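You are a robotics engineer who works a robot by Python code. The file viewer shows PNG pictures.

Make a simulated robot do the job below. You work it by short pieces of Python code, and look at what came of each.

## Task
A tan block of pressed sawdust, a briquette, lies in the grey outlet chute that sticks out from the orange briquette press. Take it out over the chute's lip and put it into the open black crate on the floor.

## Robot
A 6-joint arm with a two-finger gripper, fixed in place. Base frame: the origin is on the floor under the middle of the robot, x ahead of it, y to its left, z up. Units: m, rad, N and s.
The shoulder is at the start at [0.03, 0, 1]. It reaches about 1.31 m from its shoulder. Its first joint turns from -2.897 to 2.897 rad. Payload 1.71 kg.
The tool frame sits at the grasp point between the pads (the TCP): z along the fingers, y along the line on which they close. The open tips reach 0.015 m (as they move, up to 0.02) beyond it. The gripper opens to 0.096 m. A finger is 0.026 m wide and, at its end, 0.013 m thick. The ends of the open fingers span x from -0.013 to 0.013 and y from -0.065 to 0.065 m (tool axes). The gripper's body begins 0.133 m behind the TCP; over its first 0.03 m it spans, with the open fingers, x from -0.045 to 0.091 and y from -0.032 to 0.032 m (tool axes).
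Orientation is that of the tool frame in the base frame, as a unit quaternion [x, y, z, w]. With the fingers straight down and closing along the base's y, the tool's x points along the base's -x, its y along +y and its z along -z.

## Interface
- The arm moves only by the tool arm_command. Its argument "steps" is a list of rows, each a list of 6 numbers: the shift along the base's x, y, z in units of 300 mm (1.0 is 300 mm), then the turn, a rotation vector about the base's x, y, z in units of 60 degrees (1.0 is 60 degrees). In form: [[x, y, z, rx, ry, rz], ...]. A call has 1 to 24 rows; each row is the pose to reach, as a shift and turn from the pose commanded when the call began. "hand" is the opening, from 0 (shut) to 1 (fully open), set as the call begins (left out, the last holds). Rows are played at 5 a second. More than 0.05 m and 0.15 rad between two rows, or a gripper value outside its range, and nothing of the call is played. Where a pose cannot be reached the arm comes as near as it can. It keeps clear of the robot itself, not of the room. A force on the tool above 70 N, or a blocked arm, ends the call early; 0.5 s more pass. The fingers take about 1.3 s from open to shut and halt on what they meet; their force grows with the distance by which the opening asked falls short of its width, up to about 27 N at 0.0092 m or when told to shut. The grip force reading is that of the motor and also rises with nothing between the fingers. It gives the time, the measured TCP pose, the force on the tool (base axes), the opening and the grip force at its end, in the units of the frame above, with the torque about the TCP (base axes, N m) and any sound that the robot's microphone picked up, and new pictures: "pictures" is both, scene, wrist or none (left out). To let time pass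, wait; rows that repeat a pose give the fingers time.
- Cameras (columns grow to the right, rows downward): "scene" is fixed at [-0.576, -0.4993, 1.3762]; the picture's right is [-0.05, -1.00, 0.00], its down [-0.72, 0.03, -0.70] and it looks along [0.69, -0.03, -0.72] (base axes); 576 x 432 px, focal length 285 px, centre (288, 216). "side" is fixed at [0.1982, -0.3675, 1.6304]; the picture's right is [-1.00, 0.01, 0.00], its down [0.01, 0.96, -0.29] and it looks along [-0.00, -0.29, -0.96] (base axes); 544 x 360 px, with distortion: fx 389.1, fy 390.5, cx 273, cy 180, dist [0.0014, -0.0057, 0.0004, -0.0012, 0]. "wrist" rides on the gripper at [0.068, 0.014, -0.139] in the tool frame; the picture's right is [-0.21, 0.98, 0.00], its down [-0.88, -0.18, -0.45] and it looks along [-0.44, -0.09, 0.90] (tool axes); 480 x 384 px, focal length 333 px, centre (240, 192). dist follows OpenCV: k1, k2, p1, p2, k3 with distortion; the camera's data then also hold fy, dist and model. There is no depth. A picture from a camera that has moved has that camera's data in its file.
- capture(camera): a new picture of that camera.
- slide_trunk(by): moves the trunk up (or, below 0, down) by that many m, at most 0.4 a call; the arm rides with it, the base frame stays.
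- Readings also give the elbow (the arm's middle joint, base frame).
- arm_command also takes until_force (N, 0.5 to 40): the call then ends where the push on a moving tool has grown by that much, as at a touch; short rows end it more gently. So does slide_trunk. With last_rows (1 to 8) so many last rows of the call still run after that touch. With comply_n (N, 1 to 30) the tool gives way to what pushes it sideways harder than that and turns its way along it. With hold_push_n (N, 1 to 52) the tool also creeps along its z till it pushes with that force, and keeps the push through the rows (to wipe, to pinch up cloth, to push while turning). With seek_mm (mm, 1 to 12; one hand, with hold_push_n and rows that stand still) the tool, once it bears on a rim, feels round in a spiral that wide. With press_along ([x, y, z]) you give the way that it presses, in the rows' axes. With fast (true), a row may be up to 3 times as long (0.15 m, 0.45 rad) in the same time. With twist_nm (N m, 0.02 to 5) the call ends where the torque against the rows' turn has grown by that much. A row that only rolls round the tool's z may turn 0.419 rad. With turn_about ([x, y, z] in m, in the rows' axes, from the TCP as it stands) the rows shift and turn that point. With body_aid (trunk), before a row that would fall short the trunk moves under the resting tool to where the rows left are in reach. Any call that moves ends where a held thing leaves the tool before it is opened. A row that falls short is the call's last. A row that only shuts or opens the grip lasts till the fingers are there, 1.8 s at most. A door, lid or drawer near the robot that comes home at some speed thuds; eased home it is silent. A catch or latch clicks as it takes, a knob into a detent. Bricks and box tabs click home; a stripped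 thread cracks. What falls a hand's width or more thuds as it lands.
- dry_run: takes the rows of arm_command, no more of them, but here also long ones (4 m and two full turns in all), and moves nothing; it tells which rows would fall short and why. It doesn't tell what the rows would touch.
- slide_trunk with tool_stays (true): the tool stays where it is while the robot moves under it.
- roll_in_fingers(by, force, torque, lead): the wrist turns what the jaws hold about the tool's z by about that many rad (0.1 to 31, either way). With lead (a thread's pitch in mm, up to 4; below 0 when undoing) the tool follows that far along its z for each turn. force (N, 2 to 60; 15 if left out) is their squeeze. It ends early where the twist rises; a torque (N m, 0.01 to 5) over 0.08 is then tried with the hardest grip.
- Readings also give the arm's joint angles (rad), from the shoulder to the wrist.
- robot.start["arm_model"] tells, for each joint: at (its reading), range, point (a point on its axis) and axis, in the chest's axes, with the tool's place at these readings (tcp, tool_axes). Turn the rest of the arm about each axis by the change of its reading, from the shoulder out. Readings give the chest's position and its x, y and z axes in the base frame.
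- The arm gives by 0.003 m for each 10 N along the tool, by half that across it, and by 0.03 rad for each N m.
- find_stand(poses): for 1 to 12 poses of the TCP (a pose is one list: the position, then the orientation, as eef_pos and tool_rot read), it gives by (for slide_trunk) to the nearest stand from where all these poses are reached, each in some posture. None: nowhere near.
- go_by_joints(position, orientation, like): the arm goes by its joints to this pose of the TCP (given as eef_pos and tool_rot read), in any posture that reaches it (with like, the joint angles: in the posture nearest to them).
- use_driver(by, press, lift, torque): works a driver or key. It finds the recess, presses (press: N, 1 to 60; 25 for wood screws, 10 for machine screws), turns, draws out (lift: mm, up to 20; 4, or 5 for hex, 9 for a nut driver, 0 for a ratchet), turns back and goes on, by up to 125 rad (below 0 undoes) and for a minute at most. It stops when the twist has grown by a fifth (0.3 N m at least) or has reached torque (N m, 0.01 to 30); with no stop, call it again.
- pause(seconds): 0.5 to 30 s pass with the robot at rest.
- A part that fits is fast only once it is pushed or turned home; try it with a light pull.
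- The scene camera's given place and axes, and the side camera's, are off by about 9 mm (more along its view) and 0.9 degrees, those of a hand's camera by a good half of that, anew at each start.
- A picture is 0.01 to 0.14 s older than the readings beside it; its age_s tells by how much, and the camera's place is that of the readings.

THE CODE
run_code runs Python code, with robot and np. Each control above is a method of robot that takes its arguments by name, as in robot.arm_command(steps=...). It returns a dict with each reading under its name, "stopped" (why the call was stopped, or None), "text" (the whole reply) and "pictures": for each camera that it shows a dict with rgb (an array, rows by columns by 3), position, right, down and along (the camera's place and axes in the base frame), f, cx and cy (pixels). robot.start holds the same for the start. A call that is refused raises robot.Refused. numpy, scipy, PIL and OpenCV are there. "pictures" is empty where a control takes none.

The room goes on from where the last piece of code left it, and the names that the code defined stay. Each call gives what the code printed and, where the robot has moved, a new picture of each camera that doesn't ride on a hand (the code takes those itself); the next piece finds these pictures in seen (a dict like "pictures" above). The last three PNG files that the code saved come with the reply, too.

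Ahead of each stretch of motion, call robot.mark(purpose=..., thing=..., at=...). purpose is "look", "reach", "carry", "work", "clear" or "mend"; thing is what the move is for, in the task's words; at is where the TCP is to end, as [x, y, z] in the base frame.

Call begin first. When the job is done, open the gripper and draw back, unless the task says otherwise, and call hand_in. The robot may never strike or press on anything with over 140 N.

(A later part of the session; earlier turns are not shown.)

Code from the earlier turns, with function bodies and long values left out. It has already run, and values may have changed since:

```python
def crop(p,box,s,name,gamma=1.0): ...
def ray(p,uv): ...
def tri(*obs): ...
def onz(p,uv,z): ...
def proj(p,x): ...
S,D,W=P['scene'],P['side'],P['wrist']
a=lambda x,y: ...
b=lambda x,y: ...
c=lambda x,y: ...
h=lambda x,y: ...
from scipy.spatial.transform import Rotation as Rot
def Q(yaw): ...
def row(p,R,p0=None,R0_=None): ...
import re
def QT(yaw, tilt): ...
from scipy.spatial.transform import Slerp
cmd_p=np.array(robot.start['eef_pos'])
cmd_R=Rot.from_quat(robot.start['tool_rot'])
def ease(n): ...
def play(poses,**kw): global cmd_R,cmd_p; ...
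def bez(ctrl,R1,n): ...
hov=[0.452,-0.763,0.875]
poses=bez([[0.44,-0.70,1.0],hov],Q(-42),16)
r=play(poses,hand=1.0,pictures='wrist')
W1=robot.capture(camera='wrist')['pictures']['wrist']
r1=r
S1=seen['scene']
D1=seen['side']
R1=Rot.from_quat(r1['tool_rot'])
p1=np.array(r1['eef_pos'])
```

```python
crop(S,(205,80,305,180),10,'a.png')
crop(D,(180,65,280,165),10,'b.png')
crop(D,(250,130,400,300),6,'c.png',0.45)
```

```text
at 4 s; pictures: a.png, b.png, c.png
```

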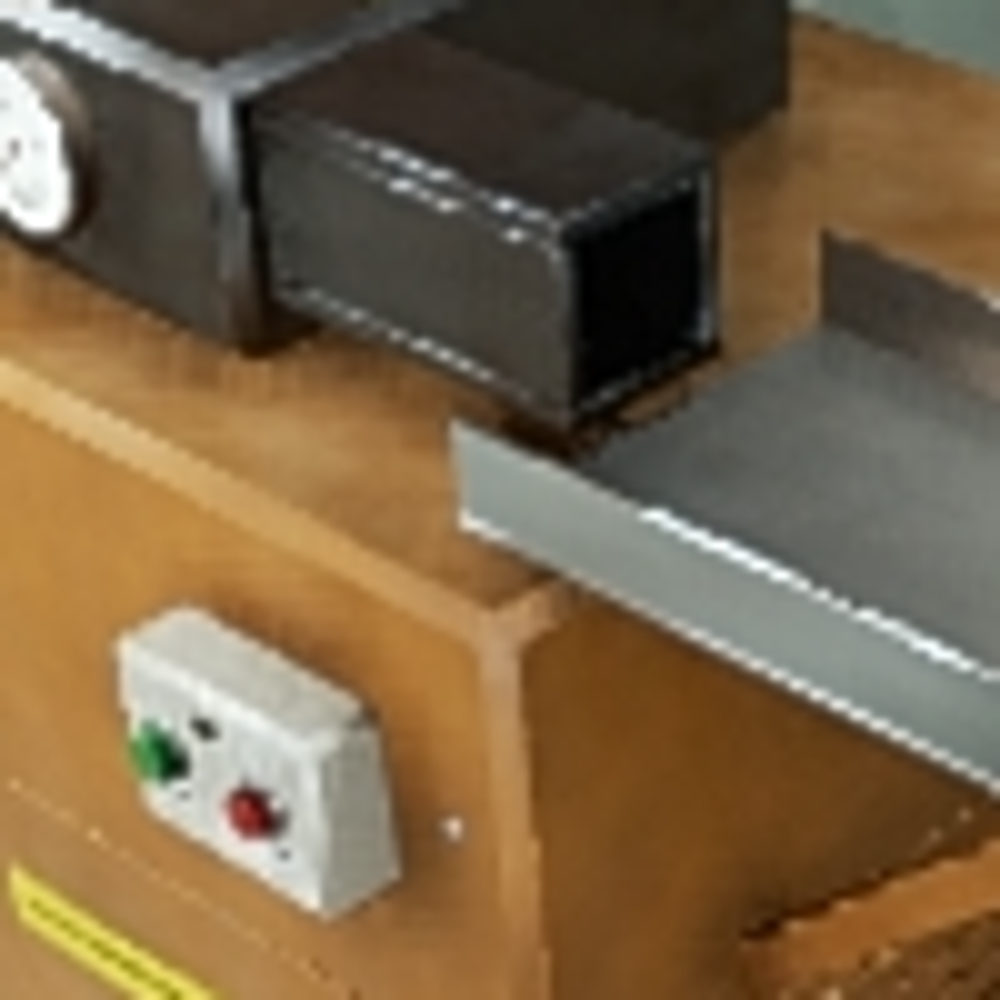

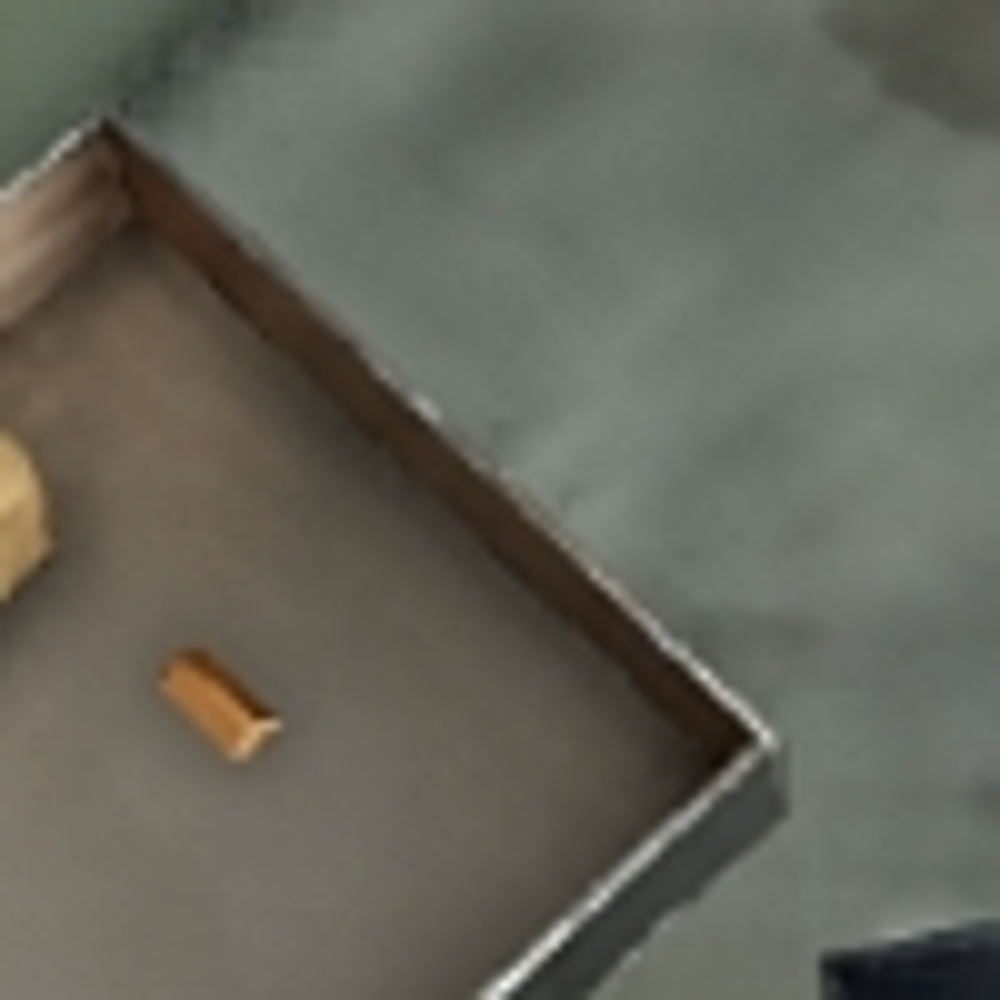

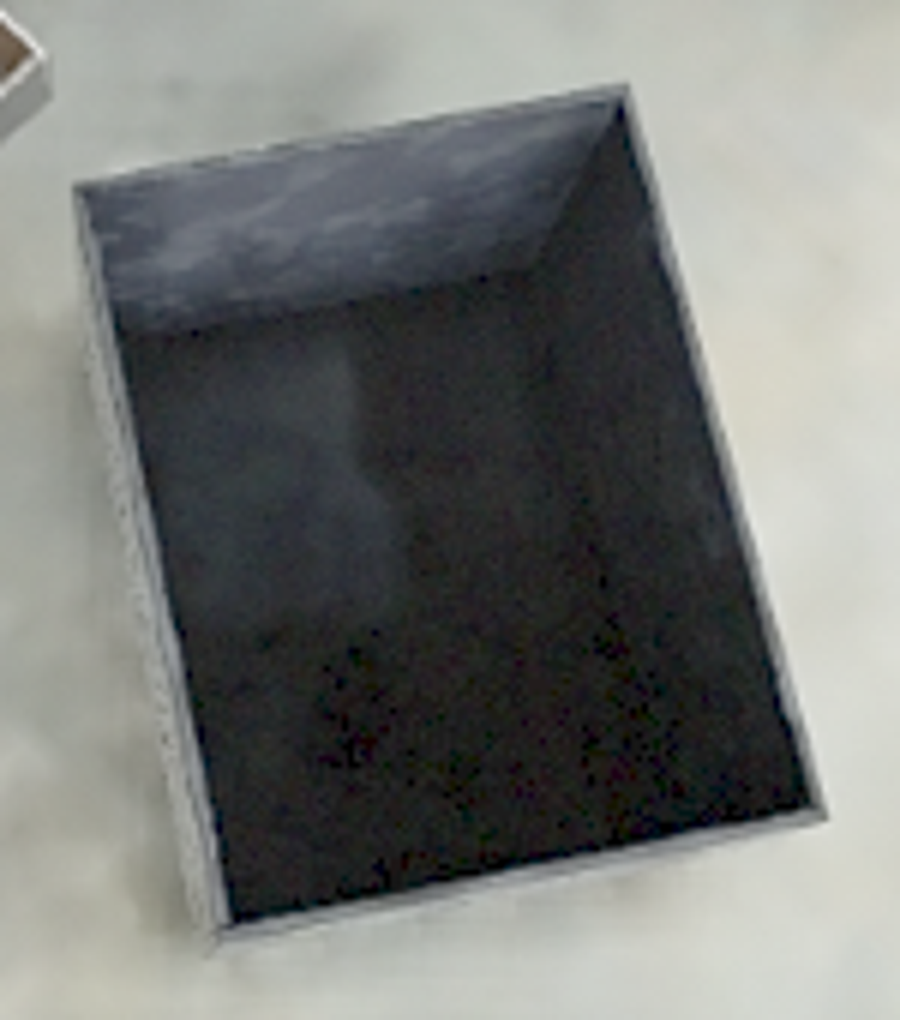

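```python
from scipy.optimize import least_squares
def adj(p,v):
    M=np.array([p['right'],p['down'],p['along']]).T
    M2=M@Rot.from_rotvec(v[3:]).as_matrix()
    q=dict(p);q['position']=p['position']+M@v[:3];q['right'],q['down'],q['along']=M2.T;return q
sa=lambda x,y:(205+x/10,80+y/10); sf=lambda x,y:(185+x/10,y/10); s1=lambda x,y:(305+x/12,85+y/12)
db=lambda x,y:(180+x/10,65+y/10); dc=lambda x,y:(250+x/6,130+y/6); dd=lambda x,y:(20+x/5,170+y/5); df=lambda x,y:(100+x/10,235+y/10)
wa=lambda x,y:(150+x/6,100+y/6); wc=lambda x,y:(80+x/4,130+y/4)
p0=np.array(robot.start['eef_pos']);Rs=Rot.from_quat(robot.start['tool_rot'])
free={
'red':[('S',sa(248,812)),('D',dd(587,792)),('W',h(573,313))],
'green':[('S',sa(152,752)),('D',dd(474,900)),('W',h(632,352))],
'dot':[('S',sa(203,727)),('D',dd(499,838)),('W',h(603,351))],
'screw':[('S',sa(453,828)),('D',dd(631,594)),('W',h(473,319))],
'out1':[('S',sa(712,155)),('D',dd(112,237)),('W',h(329,667))],
'out2':[('S',sa(562,222)),('D',dd(254,405)),('W',h(397,580))],
'chip':[('S',a(445,618)),('D',b(770,705)),('W1',h(320,121))],
}
base={'S':S,'D':D,'W':W,'W1':W1}
names={};x0=[]
def add(n,v):
    names[n]=slice(len(x0),len(x0)+len(v));x0.extend(v)
for n in 'SDW': add(n,[0]*6)
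add('chute',[0.392,-0.87,0.80,np.radians(44),0.43,0.23,0.05])
add('crate',[0.03,-0.643,np.radians(10),0.33,0.425,0.34])
add('briq',[0.452,-0.763,np.radians(48),0.087,0.05,0.045,0.006])
add('fing',[0.057,0.012,0.044,-0.02])
for k,v in free.items(): add(k,list(tri(*[(base[c_],uv) for c_,uv in v])[0]))
extra=[]
def model(x):
    g=lambda n:x[names[n]]
    cams={k:adj(v,g(k[0])) for k,v in base.items()}
    ch=g('chute');u=np.array([np.cos(ch[3]),np.sin(ch[3]),0]);v=np.array([-u[1],u[0],0])
    C=lambda i,j,k:ch[:3]+u*ch[4]*i+v*ch[5]*j-np.array([0,0,ch[6]*k])
    cr=g('crate');u2=np.array([np.cos(cr[2]),np.sin(cr[2]),0]);v2=np.array([-u2[1],u2[0],0])
    K=lambda i,j,k:np.array([cr[0],cr[1],cr[5]*k])+u2*cr[3]/2*i+v2*cr[4]/2*j
    bq=g('briq');u3=np.array([np.cos(bq[2]),np.sin(bq[2]),0]);v3=np.array([-u3[1],u3[0],0]);zf=ch[2]-ch[6]
    def B(i,j,k,face):
        cc=bq[6]
        return np.array([bq[0],bq[1],zf+bq[5]/2+k*(bq[5]/2-cc*(face!=2))])+u3*i*(bq[3]/2-cc*(face!=0))+v3*j*(bq[4]/2-cc*(face!=1))
    return g,cams,C,K,B
def res(x,verbose=False):
    g,cams,C,K,B=model(x);r=[]
    def o(c_,X_,uv,s=0.5,n=''):
        e=(proj(cams[c_],X_)-uv);r.extend(e/s)
        if verbose and np.linalg.norm(e)>2*s: print(n,c_,uv,e)
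    def line(c_,A,B_,uv,s=0.7):
        pa,pb=proj(cams[c_],A),proj(cams[c_],B_);d=(pb-pa)/np.linalg.norm(pb-pa);w=np.array(uv)-pa;e=d[0]*w[1]-d[1]*w[0];r.append(e/s)
        if verbose and abs(e)>2*s: print('line',c_,uv,e)
    for n,s,t in [('S',0.006,0.009),('D',0.006,0.009),('W',0.0035,0.005)]: r.extend(g(n)/np.array([s,s,1.5*s,t,t,t]))
    for k,v in free.items():
        for c_,uv in v:o(c_,g(k),uv,0.5 if c_[0]!='W' else 1.0,k)
    o('S',C(0,0,0),a(850,432));o('D',C(0,0,0),b(655,122));o('S',C(0,1,0),a(458,770));o('D',C(0,1,0),db(768,742))
    o('S',C(1,0,0),sa(822,228));o('D',C(1,0,0),dd(100,151));o('W',C(1,0,0),h(303,656),1)
    o('S',C(1,1,0),sa(452,420));o('D',C(1,1,0),dd(430,537));o('W',C(1,1,0),h(455,457),1)
    o('S',C(1,0,1),sa(822,325),0.8);o('D',C(1,0,1),dd(163,178),0.8);o('W',C(1,0,1),h(315,616),1.5)
    for uv in [h(300,455),h(640,409),h(950,367)]: line('W1',C(0,0,0),C(0.5,0,0),uv)
    for uv in [h(300,402),h(630,359),h(950,315)]: line('W1',C(0,0,1),C(0.5,0,1),uv,2)
    for uv in [h(8,50),h(170,445)]: line('W1',C(0,0,0),C(0,0.5,0),uv,1)
    for uv in [h(82,10),h(210,365)]: line('W1',C(0,0,1),C(0,0.5,1),uv,2)
    o('S',K(1,1,1),c(82,220));o('D',K(1,1,1),dc(222,940));o('W',K(1,1,1),h(55,83),1)
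    o('S',K(1,-1,1),c(727,87));o('D',K(1,-1,1),dc(73,187))
    o('S',K(-1,-1,1),c(963,540));o('D',K(-1,-1,1),dc(629,83))
    o('S',K(-1,1,1),c(203,733));o('D',K(-1,1,1),dc(829,820))
    o('S',K(-1,1,0),c(222,943));o('S',K(-1,-1,0),c(845,770))
    for args,uv in [((-1,1,1,2),(143,357)),((1,1,1,2),(808,213)),((1,-1,1,2),(863,527)),((-1,-1,1,2),(238,652)),((-1,1,1,1),(135,285)),((1,1,1,1),(797,138)),((-1,1,-1,1),(178,210)),((1,1,-1,1),(765,78)),((-1,1,1,0),(97,352)),((1,1,1,0),(862,185)),((1,-1,1,0),(908,497)),((-1,-1,1,0),(196,633))]:
        o('W1',B(*args),wa(*uv),0.6,'briq')
    o('D',B(-1,-1,1,2),b(430,355),0.8);o('D',B(1,-1,1,2),b(180,595),0.8);o('D',B(-1,1,-1,1),b(603,545),0.8);o('D',B(1,1,-1,1),b(370,775),0.8)
    o('S',B(-1,1,-1,1),a(535,518),0.8);o('S',B(1,1,-1,1),a(338,450),0.8)
    yt,w,yy,zz=g('fing')
    r.extend([(yt-0.057)/0.003,(w-0.012)/0.002,(yy-0.044)/0.003,(zz+0.02)/0.005])
    T0=lambda t:p0+Rs.apply(t);T1=lambda t:p1+R1.apply(t)
    o('S',T0([0,yt,0.013]),sf(218,782),0.7,'f');o('S',T0([0,-yt,0.013]),sf(585,785),0.7,'f');o('D',T0([0,-yt,0.013]),df(610,275),2,'f')
    o('S',T1([0,yt,0.013]),s1(250,305),0.7,'f');o('S',T1([0,-yt,0.013]),s1(560,408),0.7,'f')
    o('S',T0([0,yy,zz]),sf(250,665),1,'p');o('S',T0([0,-yy,zz]),sf(518,655),1,'p')
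    for t,uv in [([w,-yy,zz],(182,378)),([-w,-yy,zz],(238,512)),([w,yy,zz],(987,240)),([-w,yy,zz],(998,385))]: o('W1',T1(t),wc(*uv),0.6,'pad')
    for f in extra: f(o,line,g,C,K,B)
    return np.array(r)
sol=least_squares(res,np.array(x0),x_scale=0.01,loss='soft_l1')
res(sol.x,True);cov=np.linalg.inv(sol.jac.T@sol.jac);sd=np.sqrt(np.diag(cov))
for n in ['S','D','W','chute','crate','briq','fing','chip']: print(n,sol.x[names[n]],'+-',sd[names[n]])
print(sol.cost,len(sol.fun))
g,cams,C,K,B=model(sol.x)
for args in [(-1,1,1,0),(-1,-1,1,0),(1,1,1,0),(1,-1,1,0),(1,1,1,1),(1,-1,1,1)]: print(args,R1.inv().apply(B(*args)-p1))
```

```text
S (338.1666666666667, 164.16666666666669) [-0.9885 -1.4371]
line W1 (85.0, 222.5) -2.054137053075846
 W (27.5, 41.5) [166.8212 -83.3357]
f D (161.0, 262.5) [-7.6043  0.9596]
pad W1 (326.75, 190.0) [-0.5761 -1.0541]
S [ 0.003  -0.0041 -0.0067 -0.0045  0.0105  0.0098] +- [0.0046 0.0044 0.0035 0.0036 0.0038 0.003 ]
D [ 0.0021  0.0037  0.0006  0.0064 -0.0064 -0.0107] +- [0.0044 0.0037 0.0035 0.0037 0.0046 0.0037]
W [ 0.0048 -0.0023 -0.0024  0.004   0.0027 -0.006 ] +- [0.0005 0.0013 0.0023 0.0036 0.0033 0.0032]
chute [ 0.4042 -0.8909  0.7919  0.7894  0.4423  0.2349  0.0468] +- [0.0011 0.0018 0.0022 0.0038 0.0022 0.0013 0.0016]
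crate [ 0.0332 -0.6575  0.1929  0.3353  0.4343  0.3376] +- [0.0027 0.0022 0.0044 0.0021 0.002  0.004 ]
briq [ 0.4653 -0.7809  0.8556  0.0949  0.0552  0.0453  0.007 ] +- [0.0011 0.0014 0.0046 0.0011 0.0009 0.0012 0.0003]
fing [ 0.058   0.0086  0.0411 -0.0234] +- [0.0012 0.0003 0.0008 0.0021]
chip [ 0.3757 -0.755   0.7456] +- [0.0012 0.0014 0.0027]
280.5252028732094 180
(-1, 1, 1, 0) [-0.0034 -0.051   0.0918]
(-1, -1, 1, 0) [-0.0446 -0.0502  0.0918]
(1, 1, 1, 0) [-0.0015  0.0438  0.0912]
(1, -1, 1, 0) [-0.0427  0.0446  0.0912]
(1, 1, 1, 1) [0.0053 0.0367 0.0912]
(1, -1, 1, 1) [-0.0498  0.0377  0.0912]
at 4 s; pictures: none, as the robot has not moved
```

```python
import inspect
_res=res
bad=None
r_=_res(sol.x); bad=np.where(np.abs(r_)>50)[0]; print(bad)
def res(x,verbose=False):
    r=_res(x,verbose); r[bad]=0; return r
sol=least_squares(res,sol.x,x_scale=0.01,loss='soft_l1')
g,cams,C,K,B=model(sol.x)
for n in ['W','chute','crate','briq','fing']: print(n,g(n))
bq=g('briq');yaw=np.degrees(bq[2])-180
u3=np.array([np.cos(bq[2]),np.sin(bq[2]),0]);v3=np.array([-u3[1],u3[0],0])
ztop=B(1,1,1,2)[2]
tgt=np.array([bq[0],bq[1],ztop+0.017+0.018])+0.025*v3
print(tgt,yaw,ztop)
assert abs(tgt[2]-0.825)<0.006
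poses=bez([tgt],Q(yaw),17)
print(robot.dry_run(steps=[row(p,R,cmd_p,cmd_R) for p,R in poses])['text'])
robot.mark(purpose='reach',thing='briquette',at=[float(v) for v in tgt])
r2=play(poses,hand=0.79)
W2=robot.capture(camera='wrist')['pictures']['wrist']
crop(W2,(0,0,480,384),2,'w2.png')
```

```text
[100 101]
W [ 0.0046 -0.0024 -0.0013  0.0024  0.0032 -0.0071]
chute [ 0.4045 -0.8917  0.7909  0.7887  0.4435  0.235   0.0469]
crate [ 0.0309 -0.6557  0.1928  0.3354  0.435   0.3389]
briq [ 0.4658 -0.7816  0.8568  0.095   0.0552  0.0452  0.007 ]
fing [ 0.0581  0.0085  0.0408 -0.0235]
[ 0.4469 -0.7653  0.8242] -130.9075450544464 0.7891884891938877
every row is in reach
time: 8.1
eef_pos: [0.4452, -0.7651, 0.8261]
tool_rot: [0.91, 0.415, -0.003, -0.002]
wrist_force: [0.4, 0.1, -0.3]
moment: [0.02, 0.02, -0.02]
opening: 0.076
grasp_force: 0.0
joint angles: [1.089, 0.846, 0.0, 2.135, 0.007, 1.567, 1.201]
elbow: [0.2015, -0.3327, 1.3314]
joints allow a turn about the tool's z of: [1.745, -4.189]
trunk travel left (down, up): [-0.167, 0.223]
chest position: [0.016, 0.0004, 1.0007]
chest axes: [[0.9999, 0.0, -0.0156], [0.0, 1.0, 0.0001], [0.0156, -0.0001, 0.9999]]
at 8 s; pictures: scene, side, w2.png
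```

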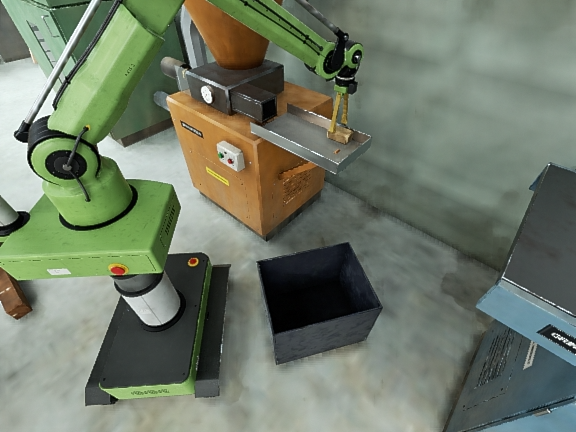

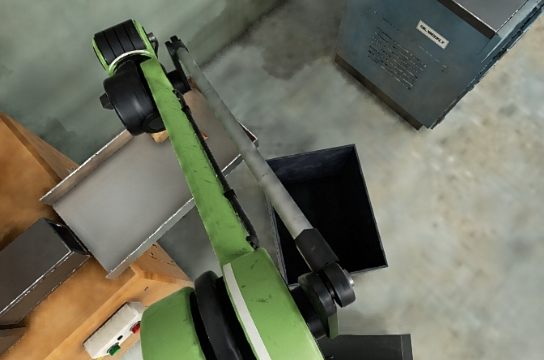

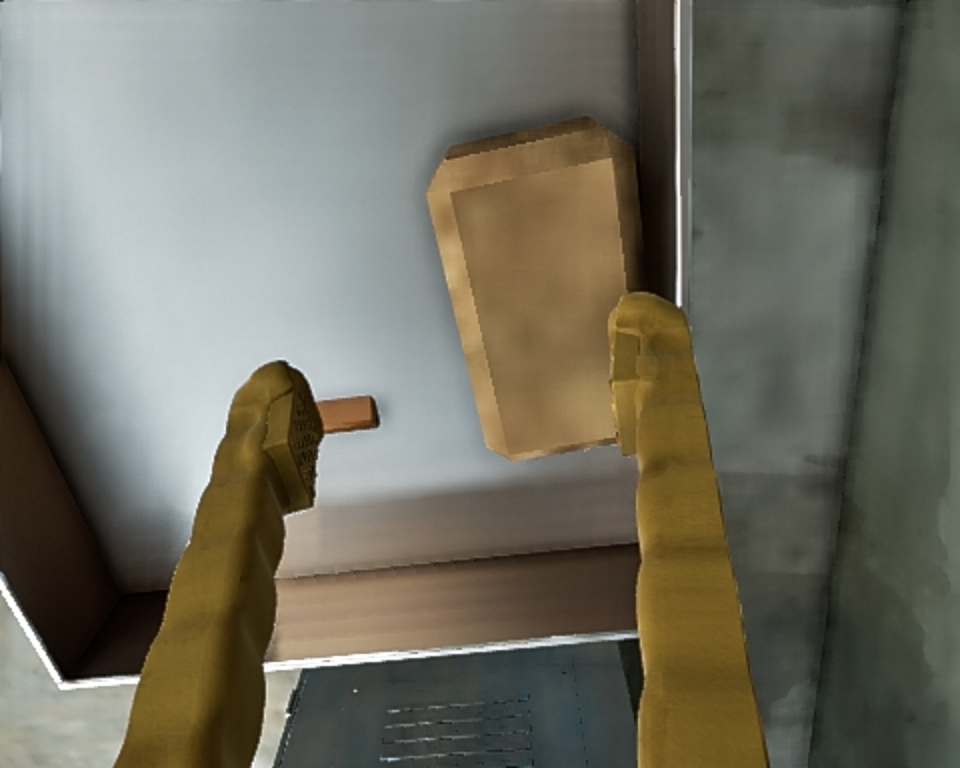

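```python
base['W2']=W2
g,cams,C,K,B=model(sol.x)
obs2=[((1,1,1,2),(451,193)),((1,-1,1,2),(611,158)),((-1,1,1,2),(506,454)),((1,1,-1,0),(450,146)),((1,-1,-1,0),(587,116)),((1,1,1,1),(427,193)),((-1,1,1,1),(486,446)),((1,-1,1,1),(633,150))]
for ar,uv in obs2: print(ar,proj(cams['W2'],B(*ar))*2,uv)
print(proj(cams['W2'],C(0,1,0))*2)
def e2(o,line,g,C,K,B):
    for ar,uv in obs2:o('W2',B(*ar),h(*uv),0.7,'b2')
    o('W2',C(0,1,0),h(62,685),1)
    for uv in [h(684,20),h(684,280)]: line('W2',C(0.2,0,0),C(0.5,0,0),uv,1)
    for uv in [h(280,665),h(630,635)]: line('W2',C(0,0,0),C(0,1,0),uv,1)
    for uv in [h(285,578),h(630,544)]: line('W2',C(0,0,1),C(0,1,1),uv,2)
extra.append(e2)
sol=least_squares(res,sol.x,x_scale=0.01,loss='soft_l1');res(sol.x,True)
cov=np.linalg.inv(sol.jac.T@sol.jac);sd=np.sqrt(np.diag(cov))
g,cams,C,K,B=model(sol.x)
for n in ['W','chute','crate','briq','fing','chip']: print(n,g(n),sd[names[n]])
R2=Rot.from_quat(r2['tool_rot']);p2=np.array(r2['eef_pos'])
for args in [(-1,1,1,2),(-1,-1,1,2),(1,1,1,2),(1,-1,1,2)]: print(args,R2.inv().apply(B(*args)-p2))
print('wall',R2.inv().apply(C(0.27,0,0)-p2))
print('chip end',R2.inv().apply(onz(cams['W2'],h(376,412),C(0,0,1)[2]+0.005)-p2))
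for uv in [(609,325),(690,325),(318,400)]: print(uv,R2.inv().apply(onz(cams['W2'],h(*uv),p2[2]-0.012)-p2))
```

```text
(1, 1, 1, 2) [451.7919 184.3026] (451, 193)
(1, -1, 1, 2) [613.8834 150.2494] (611, 158)
(-1, 1, 1, 2) [509.4445 449.7694] (506, 454)
(1, 1, -1, 0) [452.3045 138.2571] (450, 146)
(1, -1, -1, 0) [588.741  108.6774] (587, 116)
(1, 1, 1, 1) [427.2127 184.9974] (427, 193)
(-1, 1, 1, 1) [487.0907 441.6782] (486, 446)
(1, -1, 1, 1) [636.3197 140.9298] (633, 150)
[ 49.3704 684.0644]
 S (338.1666666666667, 164.16666666666669) [-0.4466 -1.3333]
line W1 (475.0, 183.5) -1.6212693767502913
line W1 (85.0, 222.5) -2.0248370403391522
 W (27.5, 41.5) [168.587  -85.7025]
briq W1 (282.83333333333337, 123.0) [-1.0589  0.6559]
f D (161.0, 262.5) [-6.5751  1.9302]
W [ 0.0053 -0.0028 -0.0023  0.0025 -0.0022 -0.0087] [0.0004 0.001  0.0017 0.0029 0.0023 0.0027]
chute [ 0.4036 -0.8929  0.7906  0.7896  0.4432  0.2339  0.0459] [0.0008 0.0009 0.0017 0.0032 0.0016 0.0011 0.0012]
crate [ 0.0304 -0.6571  0.1923  0.3349  0.4347  0.3394] [0.0025 0.002  0.0039 0.002  0.002  0.0039]
briq [ 0.4645 -0.7814  0.8569  0.0944  0.0549  0.0455  0.0069] [0.0002 0.0003 0.0039 0.0008 0.0006 0.001  0.0002]
fing [ 0.0582  0.0086  0.0412 -0.023 ] [0.0012 0.0002 0.0004 0.0018]
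chip [ 0.3749 -0.7558  0.7455] [0.0008 0.0009 0.0025]
(-1, 1, 1, 2) [-0.0399  0.0049  0.0359]
(-1, -1, 1, 2) [-0.0398  0.0461  0.0357]
(1, 1, 1, 2) [0.0408 0.0048 0.0356]
(1, -1, 1, 2) [0.0408 0.046  0.0354]
wall [-0.0042  0.0606  0.0352]
chip end [-0.0378 -0.0427  0.0768]
(609, 325) [0.0066 0.0376 0.0117]
(690, 325) [0.0028 0.0566 0.0116]
(318, 400) [ 0.0007 -0.0376  0.0122]
at 8 s; pictures: none, as the robot has not moved
```

```python
st=cmd_p.copy()
dz=[0.003,0.007,0.011,0.014,0.016]+list(0.016+0.0012*np.arange(1,9))
poses=[(st+np.array([0,0,-d])+v3*0.0015*min(1,d/0.014),cmd_R) for d in dz]
robot.mark(purpose='reach',thing='briquette',at=[float(poses[-1][0][0]),float(poses[-1][0][1]),0.806])
Rg=cmd_R
r3=play(poses,until_force=5)
W3=robot.capture(camera='wrist')['pictures']['wrist']
crop(W3,(0,0,480,384),2,'w3.png')
print(st,r3['stopped'])
```

```text
time: 10.8
eef_pos: [0.4444, -0.7644, 0.8071]
tool_rot: [0.91, 0.415, -0.002, 0.001]
wrist_force: [0.0, 0.3, -0.2]
moment: [0.01, -0.02, 0.04]
opening: 0.076
grasp_force: 0.0
joint angles: [1.089, 0.866, 0.0, 2.166, 0.009, 1.562, 1.199]
elbow: [0.2036, -0.3329, 1.3229]
joints allow a turn about the tool's z of: [1.745, -4.189]
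trunk travel left (down, up): [-0.167, 0.223]
chest position: [0.016, 0.0005, 1.0007]
chest axes: [[0.9999, 0.0, -0.0156], [0.0, 1.0, 0.0], [0.0156, 0.0, 0.9999]]
stopped in row 11: the force on the tool changed by as much as was asked; the commanded pose now lies on the row's line, as far along as the tool got
[ 0.4469 -0.7653  0.8242] stopped in row 11: the force on the tool changed by as much as was asked; the commanded pose now lies on the row's line, as far along as the tool got
at 11 s; pictures: scene, side, w3.png
```

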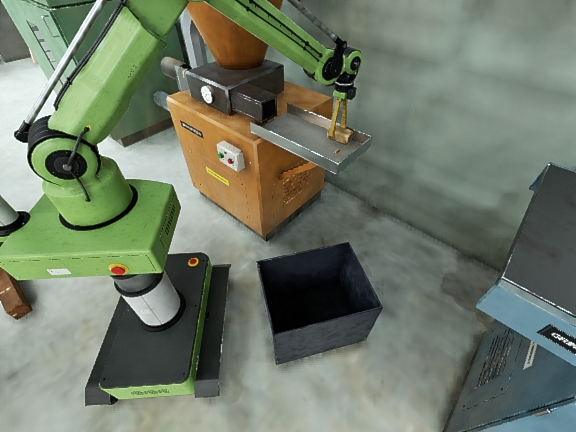

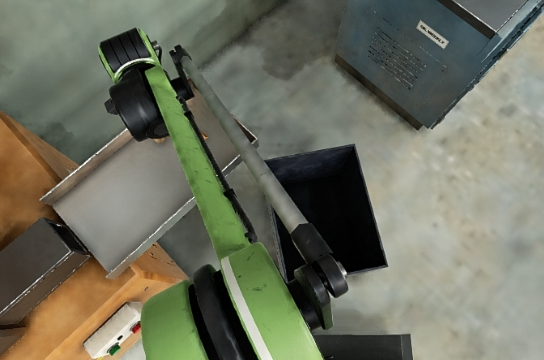

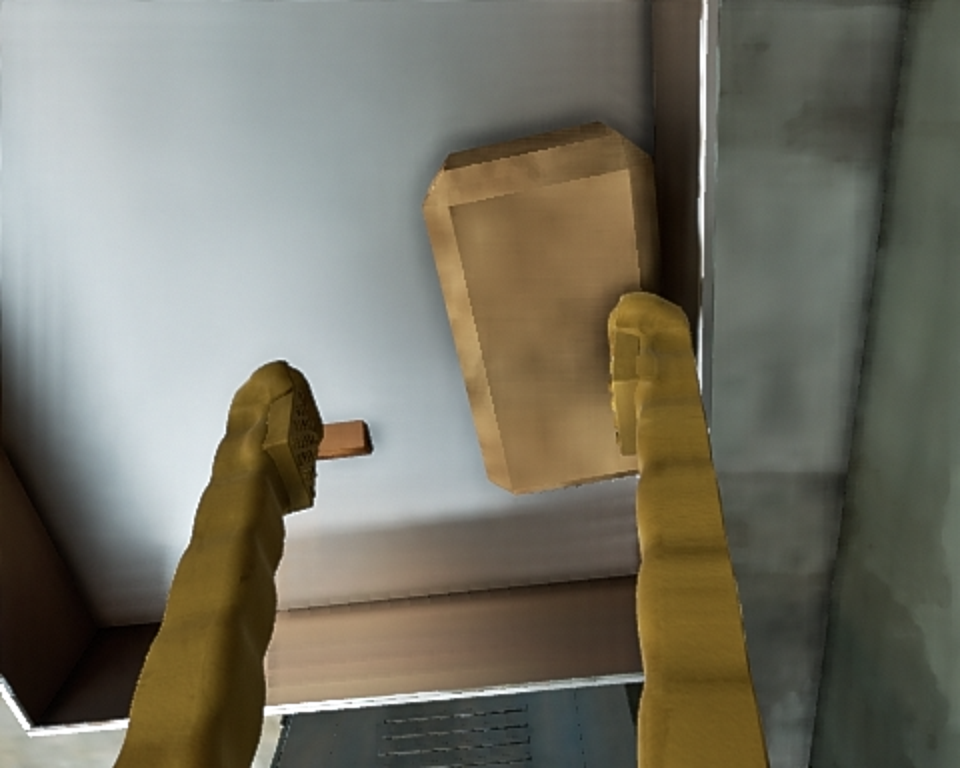

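```python
st=cmd_p.copy()
poses=[(st+v3*0.030*s,cmd_R) for s in ease(11)]
robot.mark(purpose='work',thing='briquette',at=[float(v) for v in poses[-1][0]])
r4=play(poses,hold_push_n=8)
W4=robot.capture(camera='wrist')['pictures']['wrist']
crop(W4,(0,0,480,384),2,'w4.png')
```

```text
time: 13.3
eef_pos: [0.4225, -0.745, 0.8055]
tool_rot: [0.91, 0.414, 0.002, 0.007]
wrist_force: [2.8, -1.0, 9.4]
moment: [-0.29, -0.36, 0.01]
opening: 0.0771
grasp_force: 3.3
joint angles: [1.103, 0.817, 0.0, 2.218, 0.014, 1.552, 1.183]
elbow: [0.196, -0.3253, 1.3426]
joints allow a turn about the tool's z of: [1.745, -4.189]
trunk travel left (down, up): [-0.167, 0.223]
chest position: [0.0158, 0.0008, 1.0007]
chest axes: [[0.9999, 0.0, -0.0155], [0.0, 1.0, -0.0003], [0.0155, 0.0003, 0.9999]]
at 13 s; pictures: scene, side, w4.png
```

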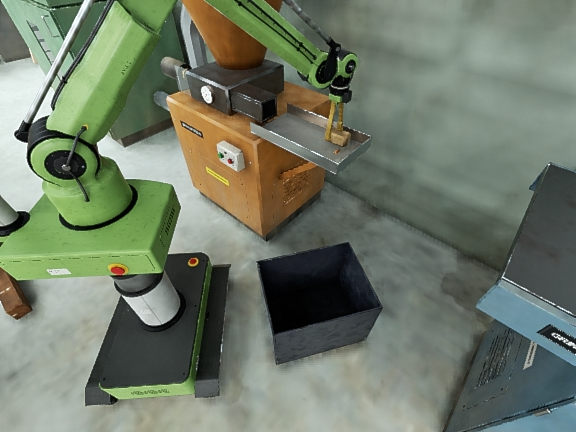

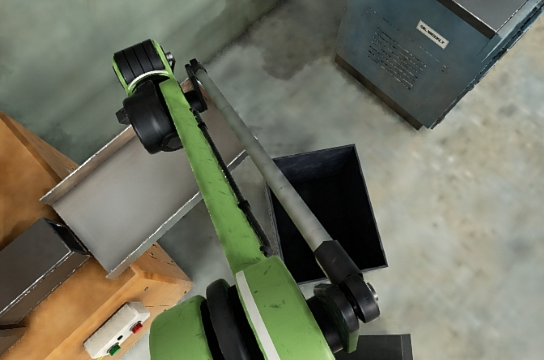

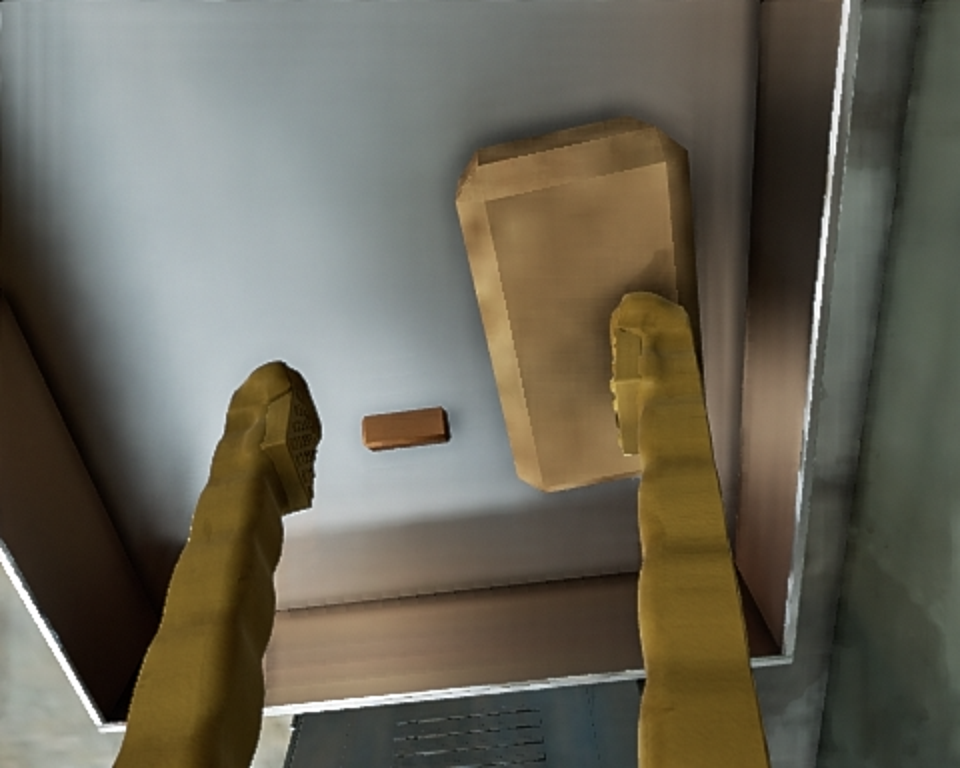

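```python
c4=adj(W4,g('W'));zt=B(1,1,1,2)[2]
ch=g('chute');u=np.array([np.cos(ch[3]),np.sin(ch[3]),0]);v=np.array([-u[1],u[0],0])
A1,A2,A3=[onz(c4,h(*uv),zt) for uv in [(485,201),(665,162),(543,485)]]
ctr=(A2+A3)/2
print(A1,A2,A3,ctr,np.degrees(np.arctan2(*(A1-A3)[[1,0]])),np.linalg.norm(A1-A2),np.linalg.norm(A1-A3))
print('centre u,v',(ctr-ch[:3])@u,(ctr-ch[:3])@v)
for uv in [(836,50),(820,220),(797,480),(848,50),(832,220)]: 
    x=onz(c4,h(*uv),ch[2]);print(uv,(x-ch[:3])@u,(x-ch[:3])@v)
for uv in [(759,50),(745,370)]: 
    x=onz(c4,h(*uv),ch[2]-ch[6]);print(uv,(x-ch[:3])@u,(x-ch[:3])@v)
for uv in [(448,408),(450,440)]: 
    x=onz(c4,h(*uv),ch[2]-ch[6]+0.003);print('chip',(x-ctr)@u3,(x-ctr)@v3)
crop(W4,(270,130,430,260),6,'a.png')
```

```text
[ 0.4583 -0.7225  0.7903] [ 0.4896 -0.7492  0.7903] [ 0.406  -0.7836  0.7903] [ 0.4478 -0.7664  0.7903] 49.45556006838743 0.04116697344847352 0.08040539574329766
centre u,v 0.1209833983502273 0.057737185698122494
(836, 50) 0.18039459750716996 0.004548505240369658
(820, 220) 0.14476928595472646 0.004635692656139162
(797, 480) 0.07136717405005913 0.004404271160537334
(848, 50) 0.1800574063395895 0.0020573076485241406
(832, 220) 0.14438962063988145 0.001862574343745279
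(759, 50) 0.1803934559558804 0.003120303529209218
(745, 370) 0.08385780555454299 0.002896746337582229
chip -0.03299608140852774 0.04769263255212111
chip -0.04541818020378858 0.0498020906298844
at 13 s; pictures: a.png
```

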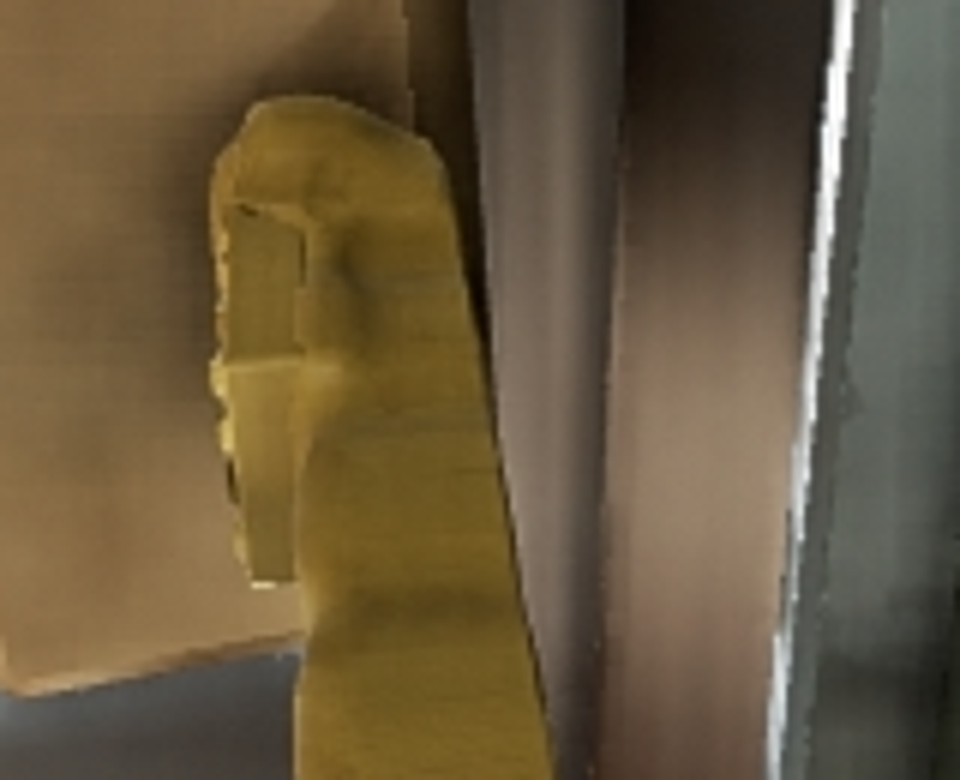

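```python
cmd_p=np.array([cmd_p[0],cmd_p[1],0.803])
tgt=np.array([ctr[0],ctr[1],0.814])+0.002*v3
poses=bez([cmd_p+[0,0,0.018],tgt+[0,0,0.004]+0.005*v3,tgt],cmd_R,7)
robot.mark(purpose='reach',thing='briquette',at=[float(tgt[0]),float(tgt[1]),0.775])
r5=play(poses,hand=0.69)
W5=robot.capture(camera='wrist')['pictures']['wrist']
crop(W5,(0,0,480,384),2,'w5.png');print(tgt)
```

```text
time: 15.0
eef_pos: [0.4457, -0.7654, 0.8135]
tool_rot: [0.91, 0.414, -0.003, 0.0]
wrist_force: [0.4, 0.2, 0.0]
moment: [0.04, 0.02, -0.01]
opening: 0.0662
grasp_force: 0.1
joint angles: [1.087, 0.86, 0.0, 2.152, 0.01, 1.564, 1.199]
elbow: [0.2028, -0.3338, 1.323]
joints allow a turn about the tool's z of: [1.745, -4.189]
trunk travel left (down, up): [-0.167, 0.223]
chest position: [0.016, 0.0005, 1.0007]
chest axes: [[0.9999, 0.0, -0.0157], [0.0, 1.0, 0.0001], [0.0157, -0.0001, 0.9999]]
[ 0.4463 -0.7651  0.814 ]
at 15 s; pictures: scene, side, w5.png
```

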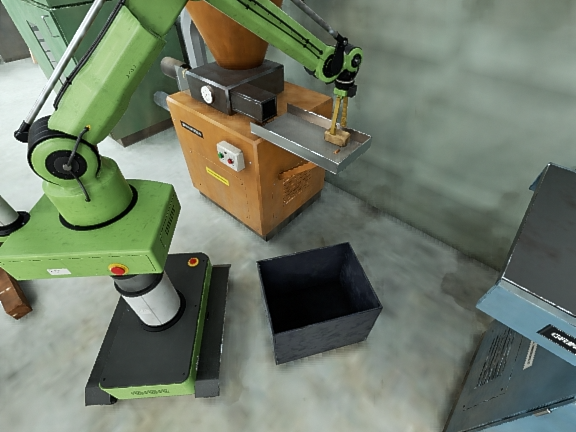

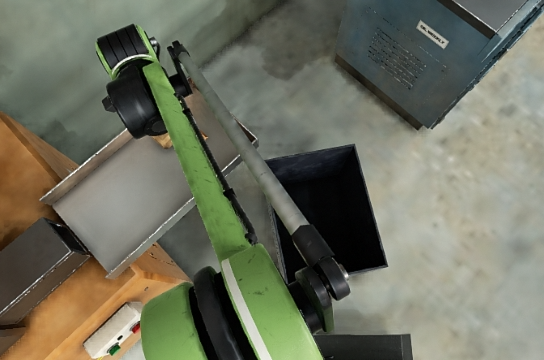

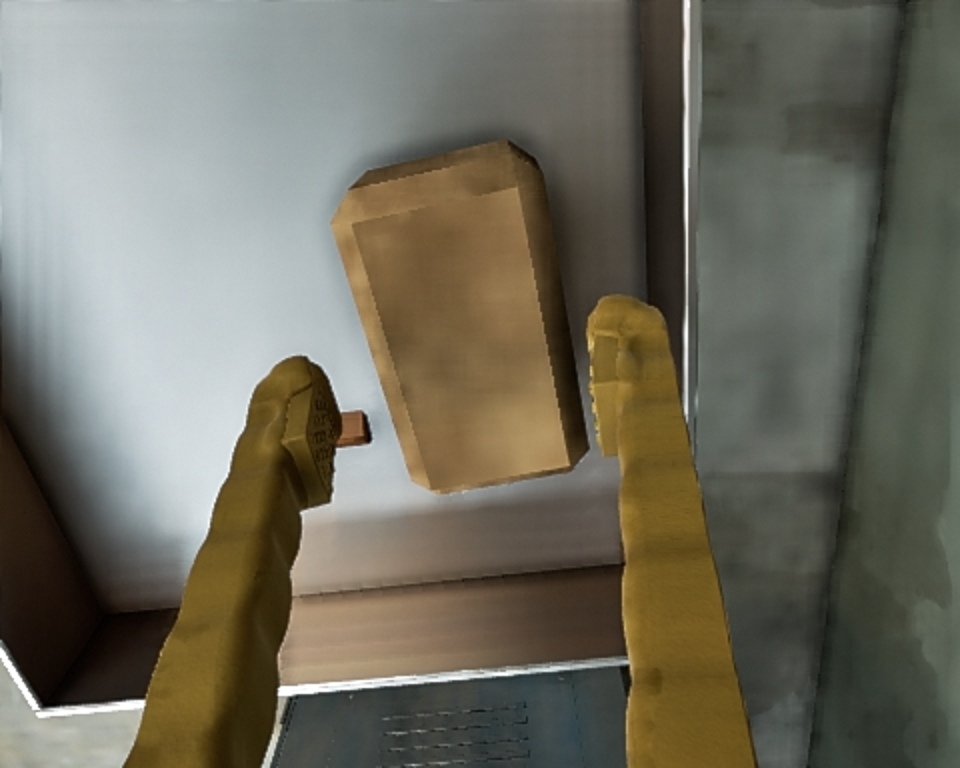

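```python
c5=adj(W5,g('W'))
A=np.array([onz(c5,h(*uv),zt) for uv in [(351,225),(517,187),(571,465),(431,489)]]);ctr=A.mean(0)
d=(A[0]+A[1]-A[2]-A[3]);ang=np.degrees(np.arctan2(d[1],d[0]))
print(ctr,ang,(ctr-ch[:3])@v)
off=ctr[:2]-np.array(r5['eef_pos'][:2]);print(off)
assert np.linalg.norm(off)<0.005 and abs(ang-49.1)<4
tgt=np.array([cmd_p[0]+off[0],cmd_p[1]+off[1],0.776])
Rn=Rot.from_euler('z',ang-49.1,degrees=True)*cmd_R
robot.mark(purpose='reach',thing='briquette',at=[float(x) for x in tgt])
r6=play(bez([[tgt[0],tgt[1],0.805],tgt],Rn,7),until_force=8)
if r6['stopped'] is None:
    r7=play([(cmd_p,cmd_R)],hand=0.0)
W6=robot.capture(camera='wrist')['pictures']['wrist']
crop(W6,(0,0,480,384),2,'w6.png')
```

```text
[ 0.4467 -0.7664  0.7903] 49.852211984780475 0.05848743355636529
[ 0.001 -0.001]
time: 17.2
eef_pos: [0.4483, -0.7659, 0.7767]
tool_rot: [0.906, 0.423, -0.003, 0.0]
wrist_force: [-0.9, 0.8, 0.5]
moment: [-0.02, -0.01, -0.02]
opening: 0.0662
grasp_force: 0.1
joint angles: [1.087, 0.908, 0.0, 2.203, 0.009, 1.562, 1.182]
elbow: [0.2129, -0.3481, 1.3085]
joints allow a turn about the tool's z of: [1.745, -4.189]
trunk travel left (down, up): [-0.167, 0.223]
chest position: [0.016, 0.0004, 1.0007]
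chest axes: [[0.9999, 0.0, -0.0157], [0.0, 1.0, 0.0002], [0.0157, -0.0002, 0.9999]]
time: 18.2
eef_pos: [0.4482, -0.7658, 0.777]
tool_rot: [0.907, 0.422, -0.003, -0.001]
wrist_force: [0.2, -1.2, 2.1]
mean force: [0.17, -0.46, 0.72]
moment: [-0.12, 0.06, 0.03]
opening: 0.0603
grasp_force: 25.8
joint angles: [1.087, 0.908, 0.0, 2.203, 0.007, 1.564, 1.183]
elbow: [0.2129, -0.3481, 1.3085]
joints allow a turn about the tool's z of: [1.745, -4.189]
trunk travel left (down, up): [-0.167, 0.223]
chest position: [0.0159, 0.0005, 1.0007]
chest axes: [[0.9999, 0.0, -0.0156], [0.0, 1.0, 0.0], [0.0156, 0.0, 0.9999]]
at 18 s; pictures: scene, side, w6.png
```

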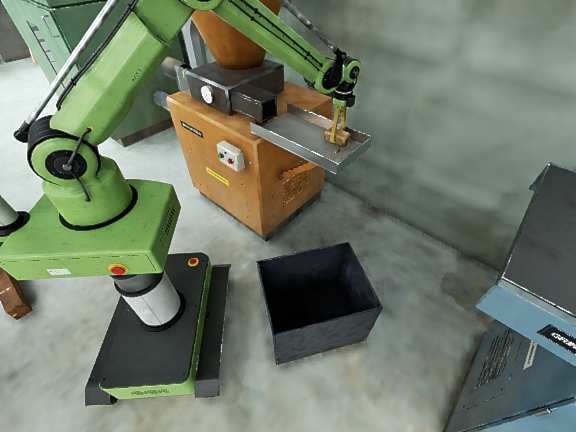

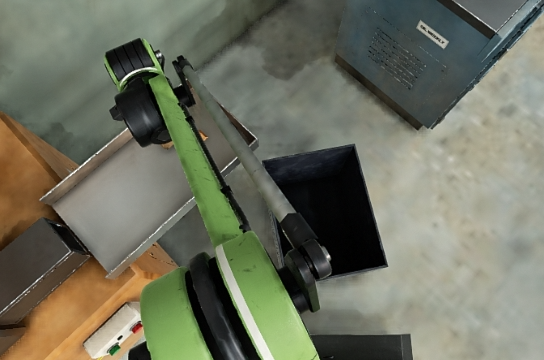

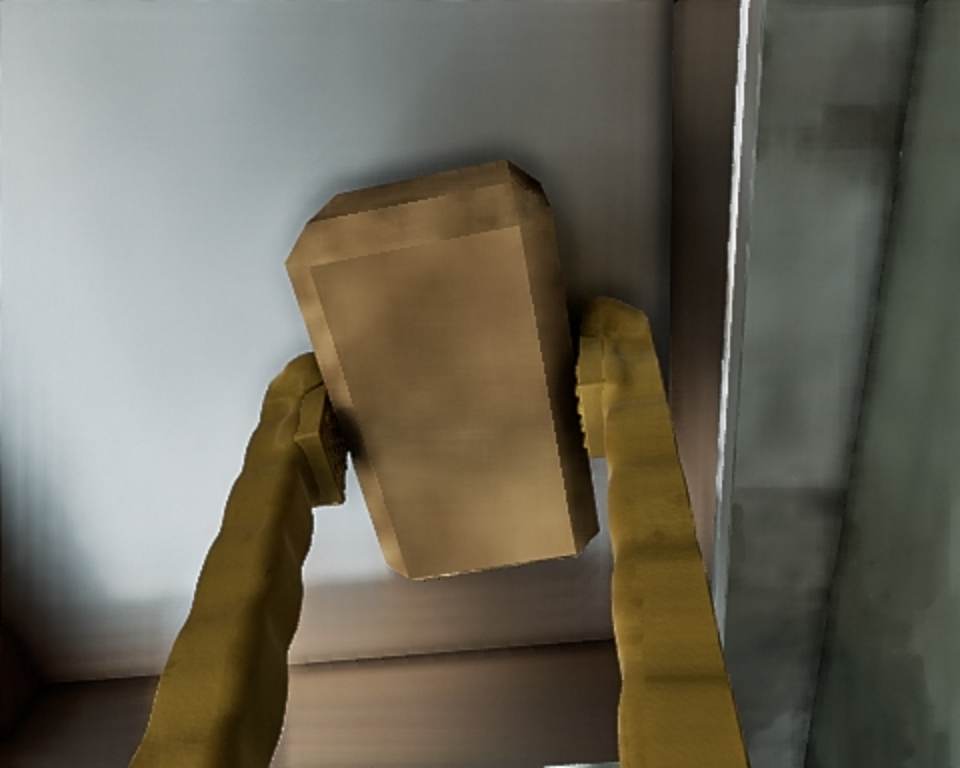

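```python
print('chute corner',C(0,1,0),C(0,0,0),'crate',[K(i,j,1) for i in(1,-1) for j in (1,-1)])
print('blue',tri((cams['S'],h(1003,560)),(cams['D'],h(992,66))))
print('inner floor',[onz(cams['D'],dc(530,268),z) for z in (0,0.03,0.06)],[onz(cams['S'],c(660,355),z) for z in (0,0.03,0.06)])
for y in [-0.712,-0.717,-0.722,-0.727,-0.735]:
    zs=list(np.round(np.arange(0.38,0.339,-0.002),3))
    rows=[row([0.04,y,0.88],cmd_R,cmd_p,cmd_R)]+[row([0.04,y,z],cmd_R,cmd_p,cmd_R) for z in zs]
    t=robot.dry_run(steps=rows)['text']
    m=re.search(r'\(row (\d+):(.*?)rad',t)
    print(y, zs[int(m.group(1))-2] if m else None, m.group(2) if m else t)
# any other posture that gets lower?
for y in (-0.55,-0.62,-0.68,-0.72,-0.78):
    print(y,[ (t,z) for t in (-20,0,20) for z in (0.06,0.12,0.17,0.21,0.24) if 'None' not in robot.find_stand(poses=[[0.04,y,z]+list(QT(-130,t).as_quat())])['text']])
```

```text
chute corner [ 0.2376 -0.7283  0.7906] [ 0.4036 -0.8929  0.7906] crate [array([ 0.1533, -0.4118,  0.3394]), array([ 0.2363, -0.8385,  0.3394]), array([-0.1755, -0.4758,  0.3394]), array([-0.0925, -0.9025,  0.3394])]
blue (array([-0.3051, -0.9464,  0.8869]), [0.0008, 0.0008])
inner floor [array([-0.0894, -0.8996,  0.    ]), array([-0.0841, -0.8897,  0.03  ]), array([-0.0788, -0.8799,  0.06  ])] [array([ 0.2325, -0.838 ,  0.    ]), array([ 0.2149, -0.8307,  0.03  ]), array([ 0.1974, -0.8234,  0.06  ])]
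-0.712 0.352  joint 2, 3 at its end (1 is at the shoulder); short by 0.005 m and 0.0 
-0.717 0.354  joint 2, 3 at its end (1 is at the shoulder); short by 0.004 m and 0.0 
-0.722 0.356  joint 2 at its end (1 is at the shoulder); short by 0.003 m and 0.0 
-0.727 0.356  joint 2 at its end (1 is at the shoulder); short by 0.005 m and 0.0 
-0.735 0.36  joint 2 at its end (1 is at the shoulder); short by 0.003 m and 0.0 
-0.55 []
-0.62 []
-0.68 []
-0.72 []
-0.78 []
at 18 s; pictures: scene, side
```

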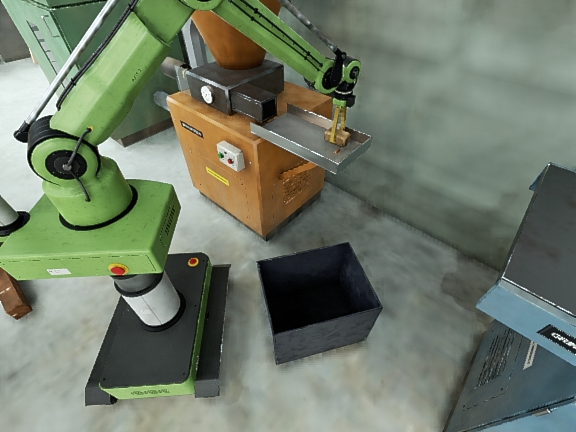

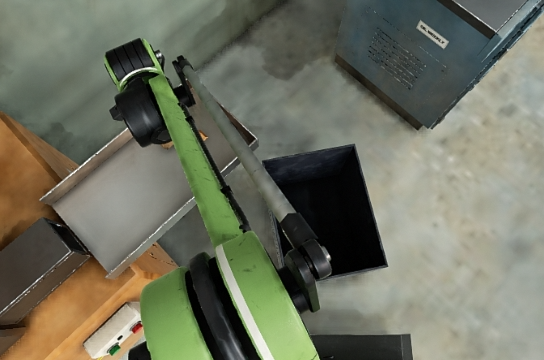

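```python
def qb(a_,b_,c_,n=60): 
    t=np.linspace(0,1,n)[:,None];return (1-t)**2*np.array(a_)+2*t*(1-t)*np.array(b_)+t**2*np.array(c_)
s=cmd_p.copy();e=np.array([0.04,-0.718,0.361]);H=0.885
dirn=np.r_[(e-s)[:2],0];dirn/=np.linalg.norm(dirn)
sT=np.r_[s[:2],H];eT=np.r_[e[:2],H]
pp=np.vstack([[s],qb(s+[0,0,0.025],sT,sT+0.11*dirn),qb(eT-0.14*dirn,eT,eT-[0,0,0.16]),[e]])
L=np.r_[0,np.cumsum(np.linalg.norm(np.diff(pp,axis=0),axis=1))]
vel=np.ones(24);vel[:4]=[0.12,0.33,0.58,0.83];vel[-4:]=[0.85,0.62,0.38,0.14]
ss=np.cumsum(vel)/vel.sum()*L[-1];print(L[-1],np.diff(ss).max())
poses=[(np.array([np.interp(x,L,pp[:,i]) for i in range(3)]),cmd_R) for x in ss]
t=robot.dry_run(steps=[row(p,R,cmd_p,cmd_R) for p,R in poses])['text'];print(t)
assert 'every row' in t
robot.mark(purpose='carry',thing='briquette',at=[0.04,-0.718,0.194])
r8=play(poses)
W7=robot.capture(camera='wrist')['pictures']['wrist']
crop(W7,(0,0,480,384),2,'w7.png')
```

```text
0.9508452801905745 0.04790152545040688
every row is in reach
time: 23.4
eef_pos: [0.0396, -0.7175, 0.361]
tool_rot: [0.907, 0.422, -0.003, -0.001]
wrist_force: [-0.3, 0.4, -3.0]
moment: [-0.03, -0.01, -0.02]
opening: 0.0603
grasp_force: 25.6
joint angles: [1.567, 1.452, 0.0, 2.878, 0.009, 1.567, 0.702]
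elbow: [0.0347, -0.4964, 1.0584]
joints allow a turn about the tool's z of: [2.269, -3.665]
trunk travel left (down, up): [-0.167, 0.223]
chest position: [0.0156, 0.0003, 1.0007]
chest axes: [[0.9999, 0.0, -0.0153], [0.0, 1.0, 0.0003], [0.0153, -0.0003, 0.9999]]
at 23 s; pictures: scene, side, w7.png
```

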